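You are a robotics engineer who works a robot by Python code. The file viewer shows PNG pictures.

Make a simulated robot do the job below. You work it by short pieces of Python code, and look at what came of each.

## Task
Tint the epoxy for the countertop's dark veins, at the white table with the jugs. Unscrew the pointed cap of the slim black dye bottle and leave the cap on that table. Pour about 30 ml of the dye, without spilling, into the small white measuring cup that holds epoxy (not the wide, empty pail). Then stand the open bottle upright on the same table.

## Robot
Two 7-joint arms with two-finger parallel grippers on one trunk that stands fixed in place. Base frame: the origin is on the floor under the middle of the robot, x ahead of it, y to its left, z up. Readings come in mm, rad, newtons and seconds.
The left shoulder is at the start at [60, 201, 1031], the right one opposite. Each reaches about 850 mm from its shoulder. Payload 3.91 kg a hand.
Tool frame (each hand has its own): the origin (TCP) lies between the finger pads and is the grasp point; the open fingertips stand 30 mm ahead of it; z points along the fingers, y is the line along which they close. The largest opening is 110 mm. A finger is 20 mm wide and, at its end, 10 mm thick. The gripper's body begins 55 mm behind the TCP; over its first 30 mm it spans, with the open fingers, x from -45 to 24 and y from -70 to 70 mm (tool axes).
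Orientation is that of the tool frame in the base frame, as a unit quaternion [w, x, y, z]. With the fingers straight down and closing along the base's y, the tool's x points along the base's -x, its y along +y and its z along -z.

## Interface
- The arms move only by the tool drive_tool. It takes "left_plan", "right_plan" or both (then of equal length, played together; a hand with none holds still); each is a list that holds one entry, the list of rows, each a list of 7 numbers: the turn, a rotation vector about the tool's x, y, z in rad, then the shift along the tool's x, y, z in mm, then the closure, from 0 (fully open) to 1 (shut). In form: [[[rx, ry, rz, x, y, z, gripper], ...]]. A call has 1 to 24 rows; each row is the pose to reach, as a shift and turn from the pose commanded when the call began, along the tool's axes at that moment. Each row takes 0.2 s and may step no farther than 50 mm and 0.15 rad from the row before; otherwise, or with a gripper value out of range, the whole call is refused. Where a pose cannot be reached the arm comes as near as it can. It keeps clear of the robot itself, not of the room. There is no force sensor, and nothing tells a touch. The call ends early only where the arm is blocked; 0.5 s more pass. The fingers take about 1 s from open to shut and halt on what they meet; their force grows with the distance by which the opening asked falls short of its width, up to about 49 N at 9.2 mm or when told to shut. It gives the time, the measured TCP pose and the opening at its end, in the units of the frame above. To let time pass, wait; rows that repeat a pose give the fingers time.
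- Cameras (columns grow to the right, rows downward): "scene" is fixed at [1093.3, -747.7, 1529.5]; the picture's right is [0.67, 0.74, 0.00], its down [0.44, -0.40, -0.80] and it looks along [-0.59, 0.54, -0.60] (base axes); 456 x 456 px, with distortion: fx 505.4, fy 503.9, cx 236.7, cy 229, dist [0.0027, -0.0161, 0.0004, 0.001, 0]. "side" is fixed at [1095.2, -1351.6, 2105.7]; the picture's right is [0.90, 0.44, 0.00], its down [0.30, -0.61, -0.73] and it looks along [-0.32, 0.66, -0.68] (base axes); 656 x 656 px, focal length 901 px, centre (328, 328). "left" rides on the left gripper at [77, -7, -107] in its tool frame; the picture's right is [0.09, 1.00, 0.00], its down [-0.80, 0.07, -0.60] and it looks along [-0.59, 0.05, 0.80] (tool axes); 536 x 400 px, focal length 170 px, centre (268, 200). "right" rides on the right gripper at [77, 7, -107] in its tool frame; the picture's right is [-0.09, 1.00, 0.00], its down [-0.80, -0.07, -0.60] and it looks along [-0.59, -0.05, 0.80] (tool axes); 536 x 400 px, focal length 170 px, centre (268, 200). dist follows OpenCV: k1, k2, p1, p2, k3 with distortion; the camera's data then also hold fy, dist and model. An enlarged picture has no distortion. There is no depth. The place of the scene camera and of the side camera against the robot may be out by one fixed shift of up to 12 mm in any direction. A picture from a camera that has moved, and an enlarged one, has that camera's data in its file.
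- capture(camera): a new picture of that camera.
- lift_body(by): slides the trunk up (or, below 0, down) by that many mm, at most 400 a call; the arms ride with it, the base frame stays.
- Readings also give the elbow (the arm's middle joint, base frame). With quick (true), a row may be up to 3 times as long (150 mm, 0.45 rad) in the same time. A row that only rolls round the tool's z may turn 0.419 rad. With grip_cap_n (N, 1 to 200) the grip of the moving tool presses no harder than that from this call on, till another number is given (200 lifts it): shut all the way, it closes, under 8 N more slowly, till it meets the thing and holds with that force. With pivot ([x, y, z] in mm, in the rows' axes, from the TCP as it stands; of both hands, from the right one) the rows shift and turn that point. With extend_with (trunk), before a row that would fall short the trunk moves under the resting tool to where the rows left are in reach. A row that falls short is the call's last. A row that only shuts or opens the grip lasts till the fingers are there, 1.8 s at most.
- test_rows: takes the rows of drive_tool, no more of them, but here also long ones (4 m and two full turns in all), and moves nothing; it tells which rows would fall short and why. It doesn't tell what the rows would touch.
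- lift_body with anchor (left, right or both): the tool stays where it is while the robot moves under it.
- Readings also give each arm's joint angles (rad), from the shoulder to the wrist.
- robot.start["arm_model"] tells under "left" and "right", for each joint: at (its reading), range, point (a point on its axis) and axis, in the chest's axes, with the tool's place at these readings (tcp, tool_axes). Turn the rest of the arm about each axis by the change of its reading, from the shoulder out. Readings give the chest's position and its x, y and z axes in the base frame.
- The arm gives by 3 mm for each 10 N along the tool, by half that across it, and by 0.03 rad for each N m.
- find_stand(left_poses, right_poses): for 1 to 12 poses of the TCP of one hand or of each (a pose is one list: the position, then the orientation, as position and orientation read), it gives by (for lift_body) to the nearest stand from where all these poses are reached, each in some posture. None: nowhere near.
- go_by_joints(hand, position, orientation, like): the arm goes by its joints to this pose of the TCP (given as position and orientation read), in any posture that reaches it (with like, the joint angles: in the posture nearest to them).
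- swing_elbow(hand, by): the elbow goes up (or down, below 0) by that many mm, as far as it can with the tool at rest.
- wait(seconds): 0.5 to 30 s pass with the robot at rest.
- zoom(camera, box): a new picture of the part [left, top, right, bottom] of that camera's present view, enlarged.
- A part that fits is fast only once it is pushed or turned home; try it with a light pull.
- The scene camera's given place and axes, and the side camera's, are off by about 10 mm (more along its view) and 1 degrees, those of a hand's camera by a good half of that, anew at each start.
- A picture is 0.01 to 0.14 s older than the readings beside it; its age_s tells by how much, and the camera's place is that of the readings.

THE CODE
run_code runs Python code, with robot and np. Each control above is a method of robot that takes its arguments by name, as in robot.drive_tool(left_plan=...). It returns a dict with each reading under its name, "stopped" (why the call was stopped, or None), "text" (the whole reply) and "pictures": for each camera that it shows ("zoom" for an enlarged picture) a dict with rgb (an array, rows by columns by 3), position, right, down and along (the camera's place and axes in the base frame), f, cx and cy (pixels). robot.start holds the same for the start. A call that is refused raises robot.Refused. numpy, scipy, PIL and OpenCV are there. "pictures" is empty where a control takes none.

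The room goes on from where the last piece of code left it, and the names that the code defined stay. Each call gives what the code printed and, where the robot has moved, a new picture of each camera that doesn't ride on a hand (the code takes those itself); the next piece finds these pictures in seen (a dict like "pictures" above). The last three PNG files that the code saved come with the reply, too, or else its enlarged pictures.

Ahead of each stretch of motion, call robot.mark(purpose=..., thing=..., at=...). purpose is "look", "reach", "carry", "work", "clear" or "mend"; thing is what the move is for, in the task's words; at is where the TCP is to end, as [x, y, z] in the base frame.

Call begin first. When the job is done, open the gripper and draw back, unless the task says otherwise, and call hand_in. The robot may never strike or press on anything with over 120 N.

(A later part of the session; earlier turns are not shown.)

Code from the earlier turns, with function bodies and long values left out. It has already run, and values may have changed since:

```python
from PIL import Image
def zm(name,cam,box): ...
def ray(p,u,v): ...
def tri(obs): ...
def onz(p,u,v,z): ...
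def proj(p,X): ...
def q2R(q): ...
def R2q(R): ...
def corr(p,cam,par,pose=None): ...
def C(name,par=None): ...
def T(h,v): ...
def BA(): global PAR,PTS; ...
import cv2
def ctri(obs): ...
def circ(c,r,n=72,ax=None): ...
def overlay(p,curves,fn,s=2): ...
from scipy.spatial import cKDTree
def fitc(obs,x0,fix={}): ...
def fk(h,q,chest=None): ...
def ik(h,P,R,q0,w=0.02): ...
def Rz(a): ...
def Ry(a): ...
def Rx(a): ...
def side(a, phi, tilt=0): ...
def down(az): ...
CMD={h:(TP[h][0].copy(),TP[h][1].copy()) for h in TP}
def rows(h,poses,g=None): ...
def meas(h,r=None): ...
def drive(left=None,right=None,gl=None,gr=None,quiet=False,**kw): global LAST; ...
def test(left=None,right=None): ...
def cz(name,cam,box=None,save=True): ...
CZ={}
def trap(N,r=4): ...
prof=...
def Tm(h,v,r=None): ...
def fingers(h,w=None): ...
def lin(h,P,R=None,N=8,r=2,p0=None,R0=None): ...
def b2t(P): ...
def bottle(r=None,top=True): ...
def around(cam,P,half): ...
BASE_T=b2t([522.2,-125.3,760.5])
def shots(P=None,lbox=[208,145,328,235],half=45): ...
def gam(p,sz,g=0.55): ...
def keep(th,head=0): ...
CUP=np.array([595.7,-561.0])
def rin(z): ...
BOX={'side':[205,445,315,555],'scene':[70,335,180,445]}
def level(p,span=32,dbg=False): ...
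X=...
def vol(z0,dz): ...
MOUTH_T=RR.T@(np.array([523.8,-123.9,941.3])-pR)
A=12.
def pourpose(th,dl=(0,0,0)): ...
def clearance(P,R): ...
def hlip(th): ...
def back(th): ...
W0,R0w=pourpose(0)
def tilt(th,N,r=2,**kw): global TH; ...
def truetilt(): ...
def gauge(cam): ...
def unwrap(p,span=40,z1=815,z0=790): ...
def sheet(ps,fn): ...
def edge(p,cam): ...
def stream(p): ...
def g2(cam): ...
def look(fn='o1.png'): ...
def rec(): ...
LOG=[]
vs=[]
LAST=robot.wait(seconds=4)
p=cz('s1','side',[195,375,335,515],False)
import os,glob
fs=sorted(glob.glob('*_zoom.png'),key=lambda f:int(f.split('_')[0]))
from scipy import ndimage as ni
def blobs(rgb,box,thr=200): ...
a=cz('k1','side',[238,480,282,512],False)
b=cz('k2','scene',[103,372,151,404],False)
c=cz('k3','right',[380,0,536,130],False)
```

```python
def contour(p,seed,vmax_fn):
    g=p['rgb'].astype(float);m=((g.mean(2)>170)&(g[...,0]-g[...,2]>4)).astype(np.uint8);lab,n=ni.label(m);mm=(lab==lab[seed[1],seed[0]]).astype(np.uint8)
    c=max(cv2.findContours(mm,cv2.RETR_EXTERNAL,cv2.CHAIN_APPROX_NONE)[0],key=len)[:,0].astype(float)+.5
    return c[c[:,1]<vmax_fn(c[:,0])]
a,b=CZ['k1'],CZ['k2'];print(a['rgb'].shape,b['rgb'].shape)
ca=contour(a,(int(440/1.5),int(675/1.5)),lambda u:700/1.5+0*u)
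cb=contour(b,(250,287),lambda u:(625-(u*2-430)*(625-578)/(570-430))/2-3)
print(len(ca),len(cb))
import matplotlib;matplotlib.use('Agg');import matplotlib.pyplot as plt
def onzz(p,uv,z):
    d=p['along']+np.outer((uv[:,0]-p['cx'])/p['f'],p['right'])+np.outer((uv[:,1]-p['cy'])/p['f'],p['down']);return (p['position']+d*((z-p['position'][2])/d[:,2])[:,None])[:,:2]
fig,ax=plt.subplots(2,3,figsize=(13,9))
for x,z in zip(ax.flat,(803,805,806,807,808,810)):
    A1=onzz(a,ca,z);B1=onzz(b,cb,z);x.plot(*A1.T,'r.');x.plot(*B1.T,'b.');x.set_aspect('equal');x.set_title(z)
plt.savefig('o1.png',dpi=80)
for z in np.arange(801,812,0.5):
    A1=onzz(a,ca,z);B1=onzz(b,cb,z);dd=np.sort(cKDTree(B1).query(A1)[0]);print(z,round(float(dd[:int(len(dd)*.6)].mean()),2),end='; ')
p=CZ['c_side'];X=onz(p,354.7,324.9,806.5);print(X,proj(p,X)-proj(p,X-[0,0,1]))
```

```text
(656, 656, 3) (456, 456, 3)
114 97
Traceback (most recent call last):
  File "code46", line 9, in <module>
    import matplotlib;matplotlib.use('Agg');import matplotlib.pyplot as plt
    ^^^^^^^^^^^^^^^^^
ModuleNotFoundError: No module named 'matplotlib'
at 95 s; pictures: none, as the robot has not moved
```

```python
def onzz(p,uv,z):
    d=p['along']+np.outer((uv[:,0]-p['cx'])/p['f'],p['right'])+np.outer((uv[:,1]-p['cy'])/p['f'],p['down']);return (p['position']+d*((z-p['position'][2])/d[:,2])[:,None])[:,:2]
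tiles=[]
for z in(802,804,806,807,808,810):
    A1=onzz(a,ca,z);B1=onzz(b,cb,z);im=np.full((400,400,3),255,np.uint8);c=A1.mean(0)
    for Q,col in((A1,(255,0,0)),(B1,(0,0,255))):
        for q in Q:cv2.circle(im,(int(200+(q[0]-c[0])*22),int(200-(q[1]-c[1])*22)),1,col,-1)
    cv2.putText(im,str(z)+' '+str(c.round(1)),(10,20),0,0.6,(0,0,0));tiles.append(im)
Image.fromarray(np.vstack([np.hstack(tiles[:3]),np.hstack(tiles[3:])])).save('o1.png')
for z in np.arange(801,812,0.5):
    A1=onzz(a,ca,z);B1=onzz(b,cb,z);dd=np.sort(cKDTree(B1).query(A1)[0]);print(z,round(float(dd[:int(len(dd)*.6)].mean()),2),end='; ')
p=CZ['c_side'];X=onz(p,354.7,324.9,806.5);print(X,proj(p,X)-proj(p,X-[0,0,1]))
# cross-check of the two cameras on the rim's inner edge
for cam in BOX:
    p=CZ['c_'+cam];overlay(p,[circ([*CUP,884],47.5),circ([*CUP,806.4],rin(806.4)),circ([*CUP,800.6],rin(800.6))],'o2.png' if cam=='side' else 'o3.png')
```

```text
801.0 1.0; 801.5 0.89; 802.0 0.8; 802.5 0.7; 803.0 0.61; 803.5 0.54; 804.0 0.46; 804.5 0.4; 805.0 0.37; 805.5 0.36; 806.0 0.36; 806.5 0.37; 807.0 0.41; 807.5 0.45; 808.0 0.49; 808.5 0.53; 809.0 0.58; 809.5 0.62; 810.0 0.66; 810.5 0.7; 811.0 0.74; 811.5 0.78; [ 591.8 -538.3  806.5] [-0.1282854  -2.04895696]
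at 95 s; pictures: o1.png, o2.png, o3.png
```

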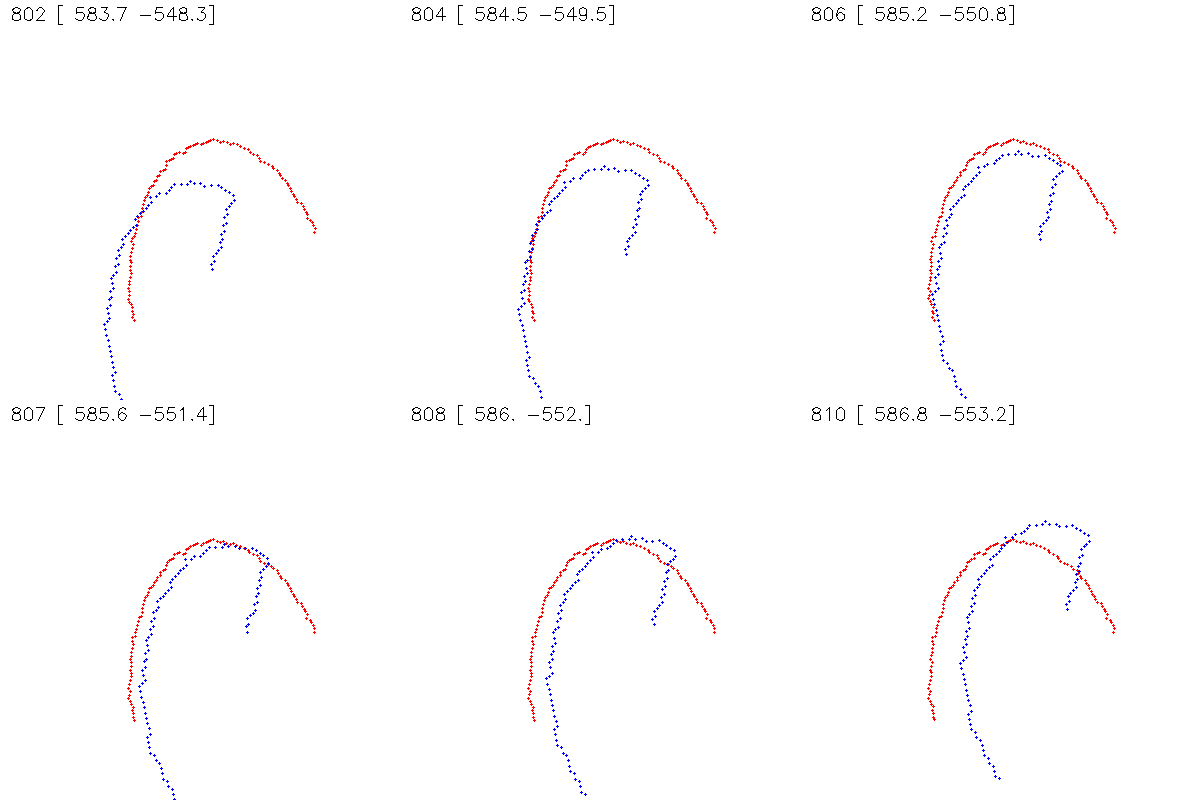

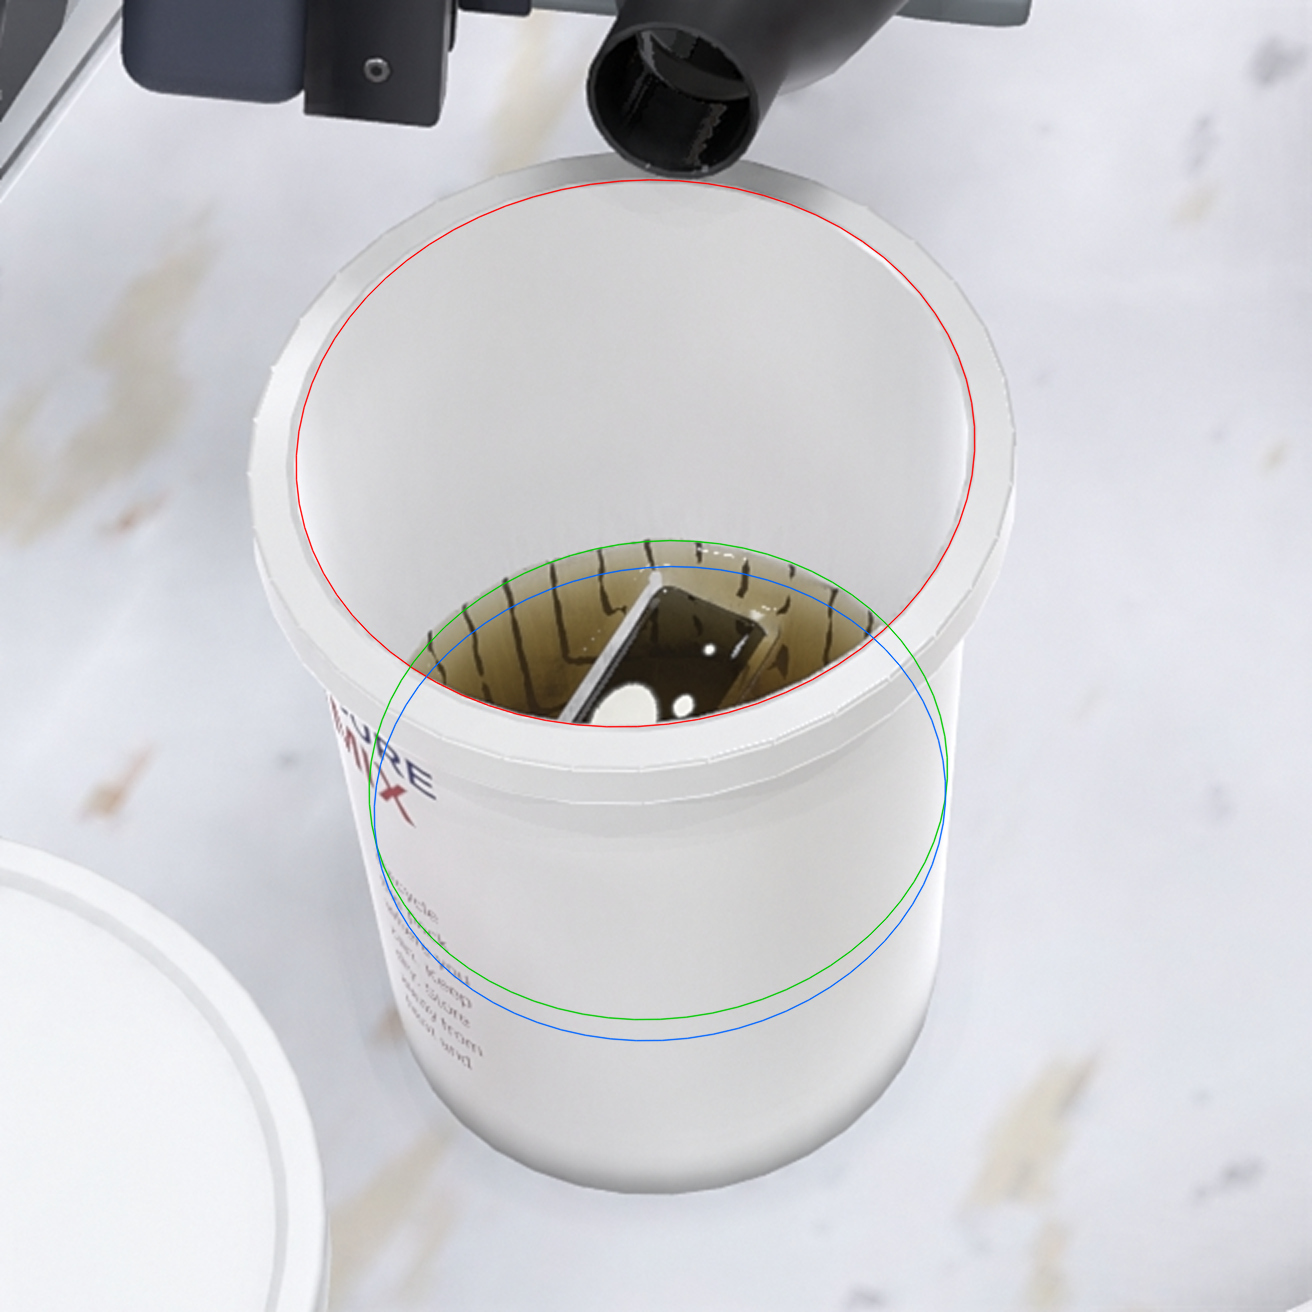

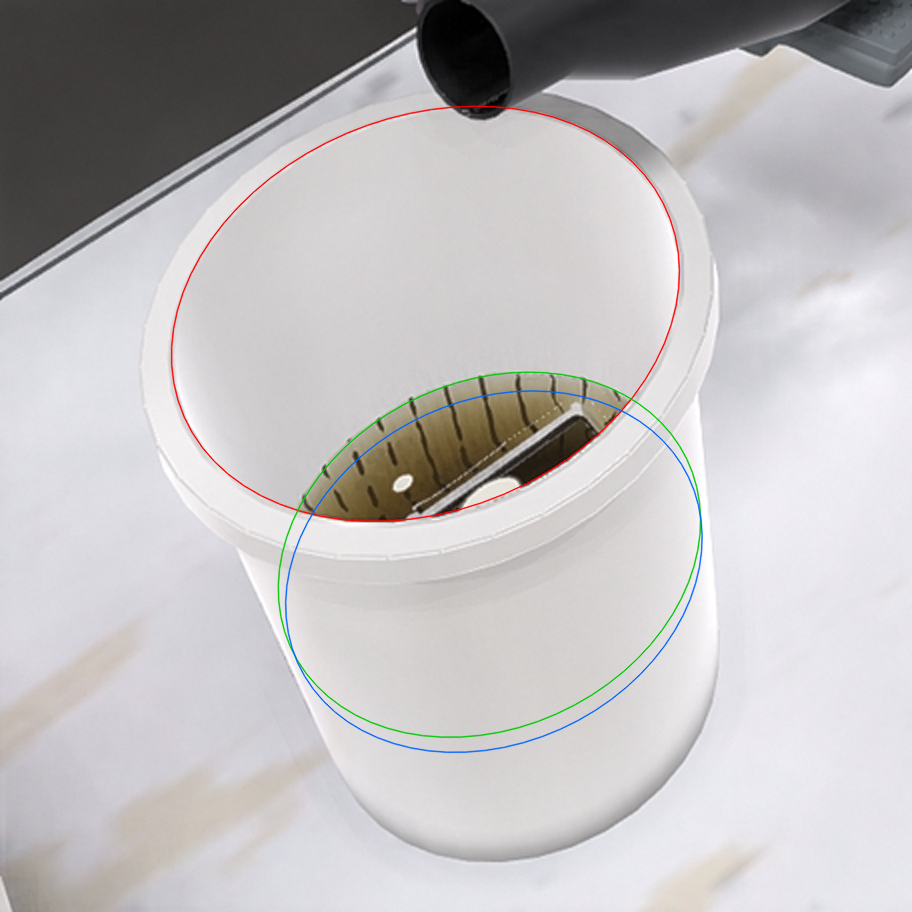

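```python
PF=np.array([545,-405,824.6]);N=24
def sm(x):x=np.clip(x,0,1);return x*x*(3-2*x)
path=[]
for i in range(1,N+1):
    s=i/N;th=70*(1-sm(s/0.72));P,R=pourpose(th);w=sm((s-0.38)/0.62)
    P=P+(PF-W0)*w;R=side(A,10-0.9*w,th);path.append((P,R))
    if i%2==0:print(i,round(th),P.round(),clearance(P,R))
t=test(right=path)
if 'every row' in t:
    robot.mark(purpose='carry',thing='open dye bottle',at=[float(x) for x in PF])
    r=drive(right=path);TH=0
    x,y=Tm('right',BASE_T)[:2]
    cur=[circ([x,y,zz],r_) for zz,r_ in prof[:3]+[(926,12.2)]]
    p=cz('s1','side',around('side',[x,y,840],55),False);overlay(p,cur,'o1.png',1.5)
    p=cz('s2','scene',around('scene',[x,y,840],60),False);overlay(p,cur,'o2.png')
```

```text
2 67 [ 573. -455.  903.] ([15.8, 17.8], 854)
4 60 [ 573. -454.  903.] ([20.7, 14.0], 850)
6 51 [ 571. -448.  906.] ([31.7, 13.8], 846)
8 39 [ 569. -438.  908.] ([45.9, 18.6], 842)
10 27 [ 567. -426.  907.] ([59.6, 32.6], 838)
12 16 [ 563. -417.  896.] ([67.3, 42.3], 826)
14 7 [ 559. -411.  883.] ([74.0, 49.9], 815)
16 1 [ 555. -407.  869.] ([79.2, 54.2], 802)
18 0 [ 551. -406.  853.] ([81.6, 55.8], 786)
20 0 [ 548. -405.  839.] ([82.9, 58.4], 772)
22 0 [ 546. -405.  829.] ([83.9, 60.4], 762)
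24 0 [ 545. -405.  825.] ([84.3, 61.1], 758)
every row is in reach
right t 100.5 pos [ 547.  -406.   827.8] err [ 2.  -1.   3.2] [-0.02  0.03  0.05] w 52.2 q [1.192, 1.016, 0.552, 1.763, 1.899, 0.754, -0.131]
at 101 s; pictures: scene, side, o1.png, o2.png
```

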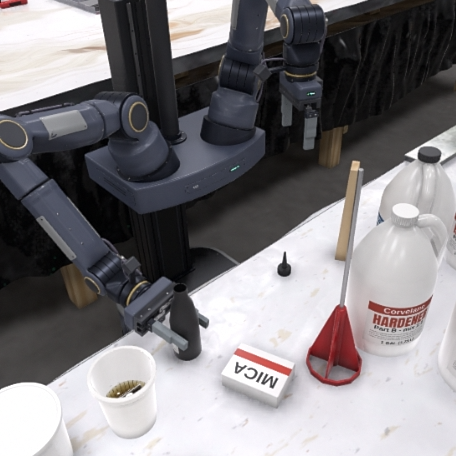

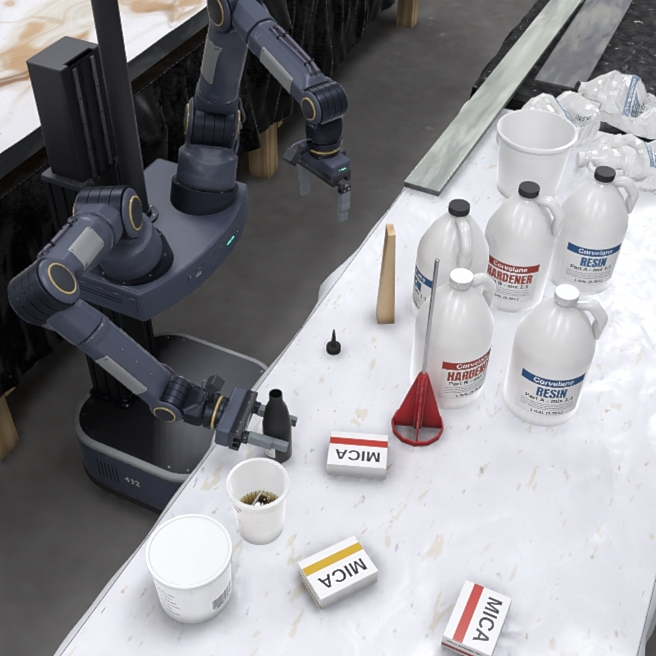

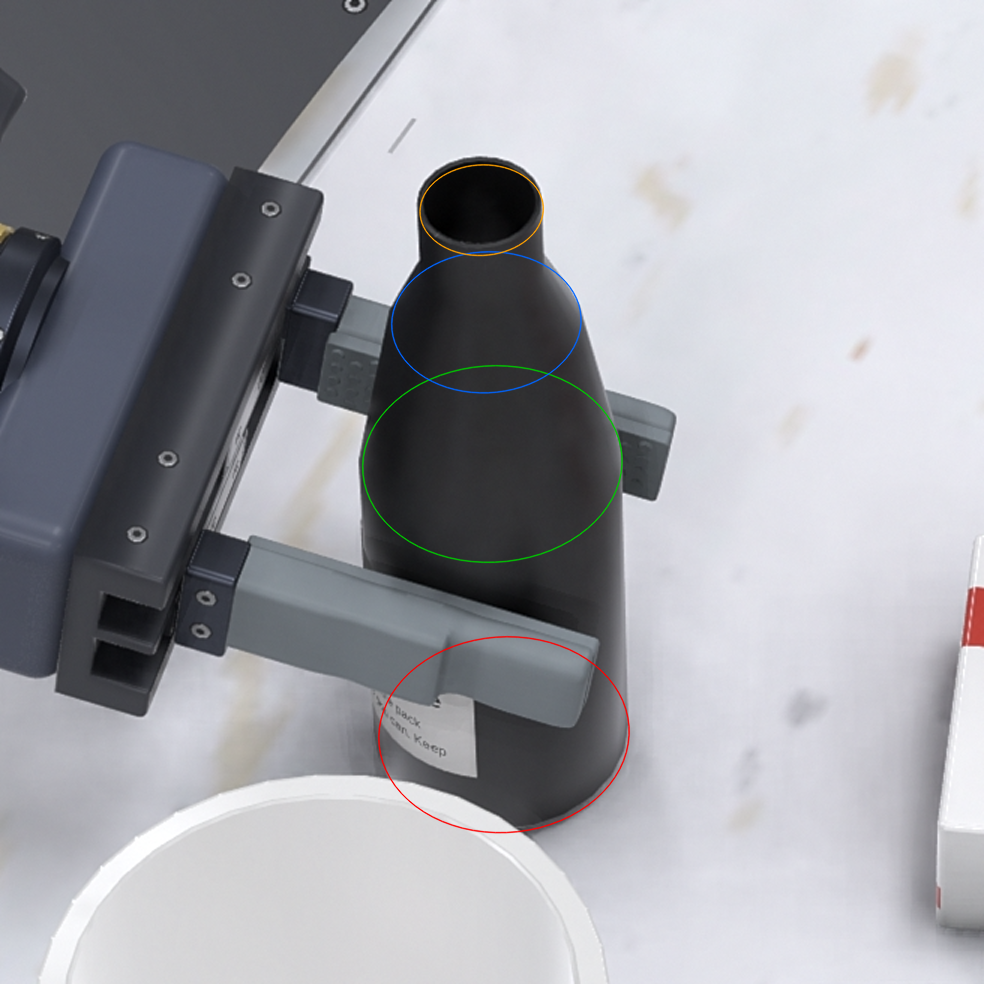

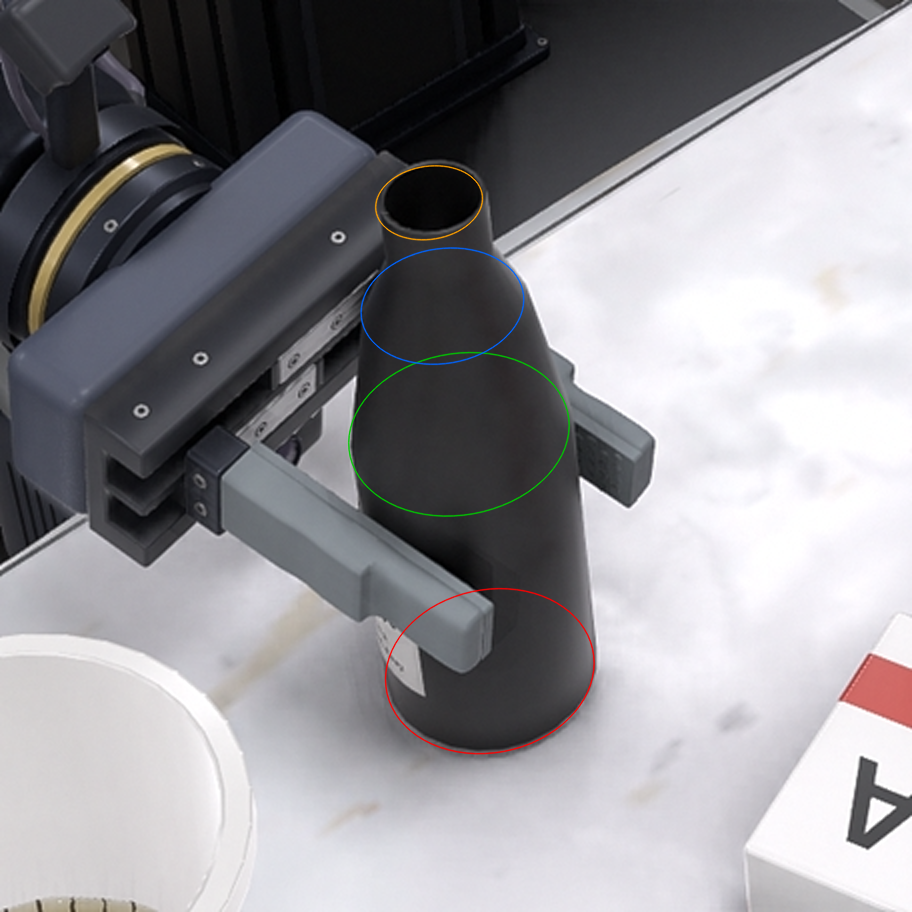

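```python
Rf=CMD['right'][1];P1=CMD['right'][0]+[0,0,-2]
r=drive(right=lin('right',P1,N=2,r=1))
hd=np.array([np.cos(np.radians(A)),np.sin(np.radians(A)),0])
PE=P1-125*hd+[0,0,110]
robot.mark(purpose='clear',thing='open dye bottle',at=[float(x) for x in PE])
path=[(P1,Rf)]+[(P1-125*hd*(1-(1-s)**1.3)+[0,0,110*s**2],Rf) for s in trap(11,3)]
t=test(right=path)
if 'every row' in t:
    r=drive(right=path,gr=[0.0]*12);print(r['text'])
    p=cz('s1','side',[195,310,395,560]);p=cz('s2','scene',[70,235,310,445])
    look('o1.png') if False else None
    print(g2('side'),g2('scene'));Image.fromarray(CZ['c_side']['rgb']).save('o1.png')
```

```text
right t 101.2 pos [ 547.  -406.1  827.8] err [ 2.  -1.1  5.2] [0.08 0.04 0.29] w 52.2 q [1.19, 1.018, 0.552, 1.761, 1.899, 0.754, -0.129]
every row is in reach
right t 104.9 pos [ 424.  -428.5  932.1] err [ 1.3  2.5 -0.5] [-0.15 -0.31  0.07] w 109.8 q [1.499, 0.564, 0.569, 2.108, 1.7, 0.923, 0.129]
clock: 104.9
left_position: [439.8, 11.5, 1060.9]
left_orientation: [0.0, -0.537, 0.844, -0.001]
left_width: 109.9
left_joint angles: [-0.951, 0.593, -0.532, 1.468, -0.023, 1.309, 1.613]
left_elbow: [168.4, 154.0, 1347.8]
right_position: [424.0, -428.5, 932.1]
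right_orientation: [-0.067, 0.755, 0.081, 0.647]
right_width: 109.8
right_joint angles: [1.499, 0.564, 0.569, 2.108, 1.7, 0.923, 0.129]
right_elbow: [73.9, -467.1, 1239.7]
right joints allow a turn about the tool's z of: [2.793, -3.142]
trunk travel left (down, up): [-475.0, 115.0]
chest position: [1.3, -0.2, 1030.8]
chest axes: [[1.0, 0.0, -0.0013], [0.0, 1.0, 0.0013], [0.0013, -0.0013, 1.0]]
19.6 24.6
at 105 s; pictures: scene, side, s1.png, s2.png, o1.png
```

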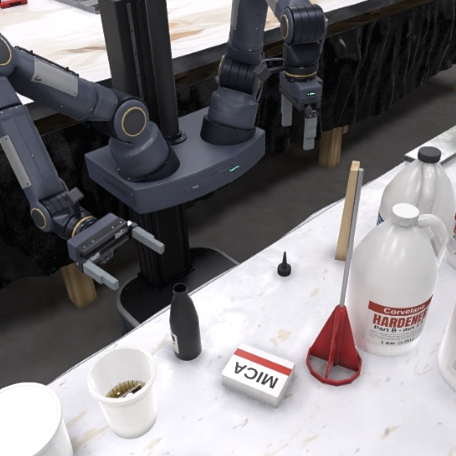

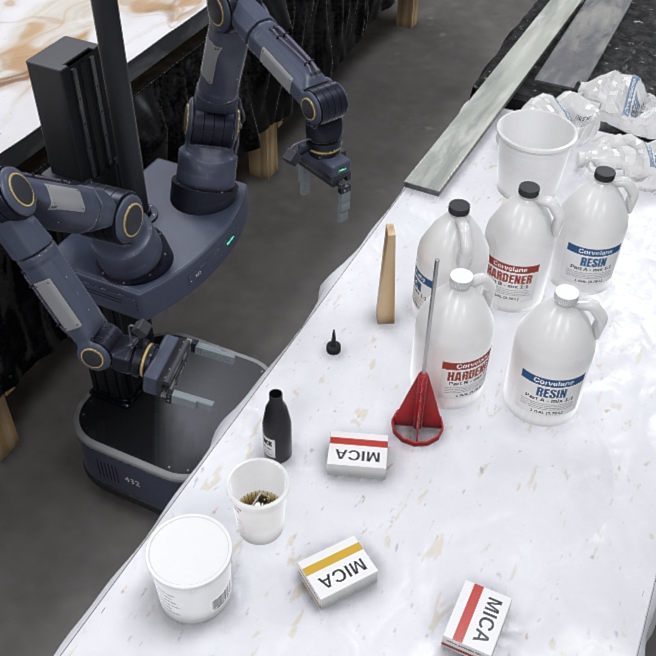

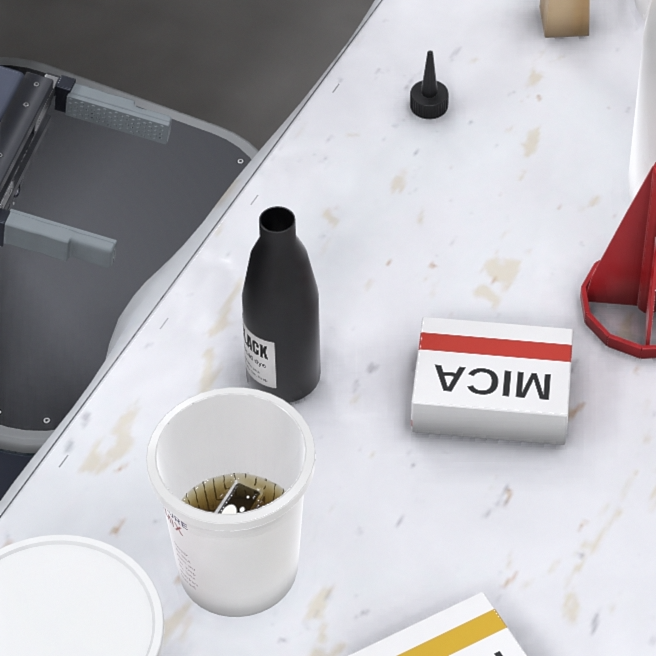

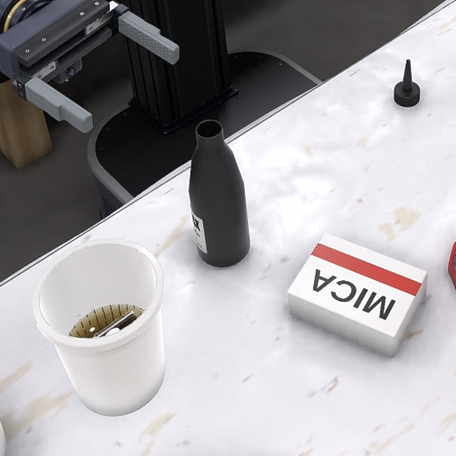

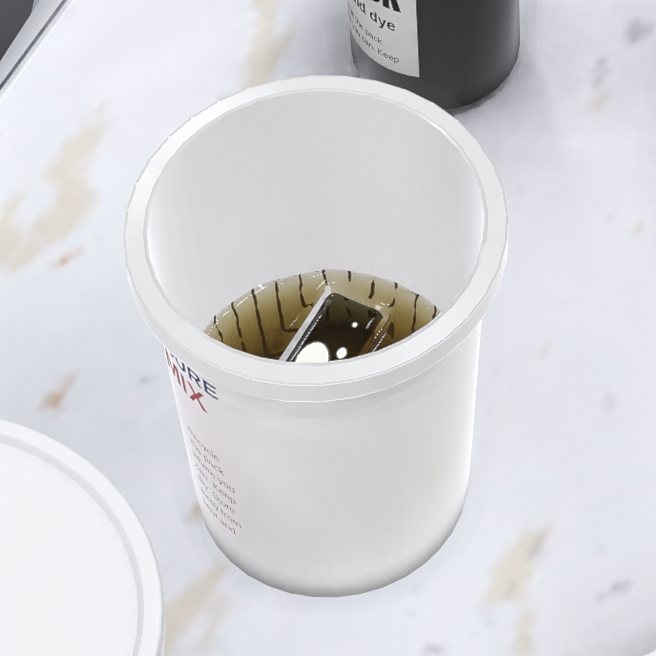

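Request:
hand_in()

```text
Handed in.
```

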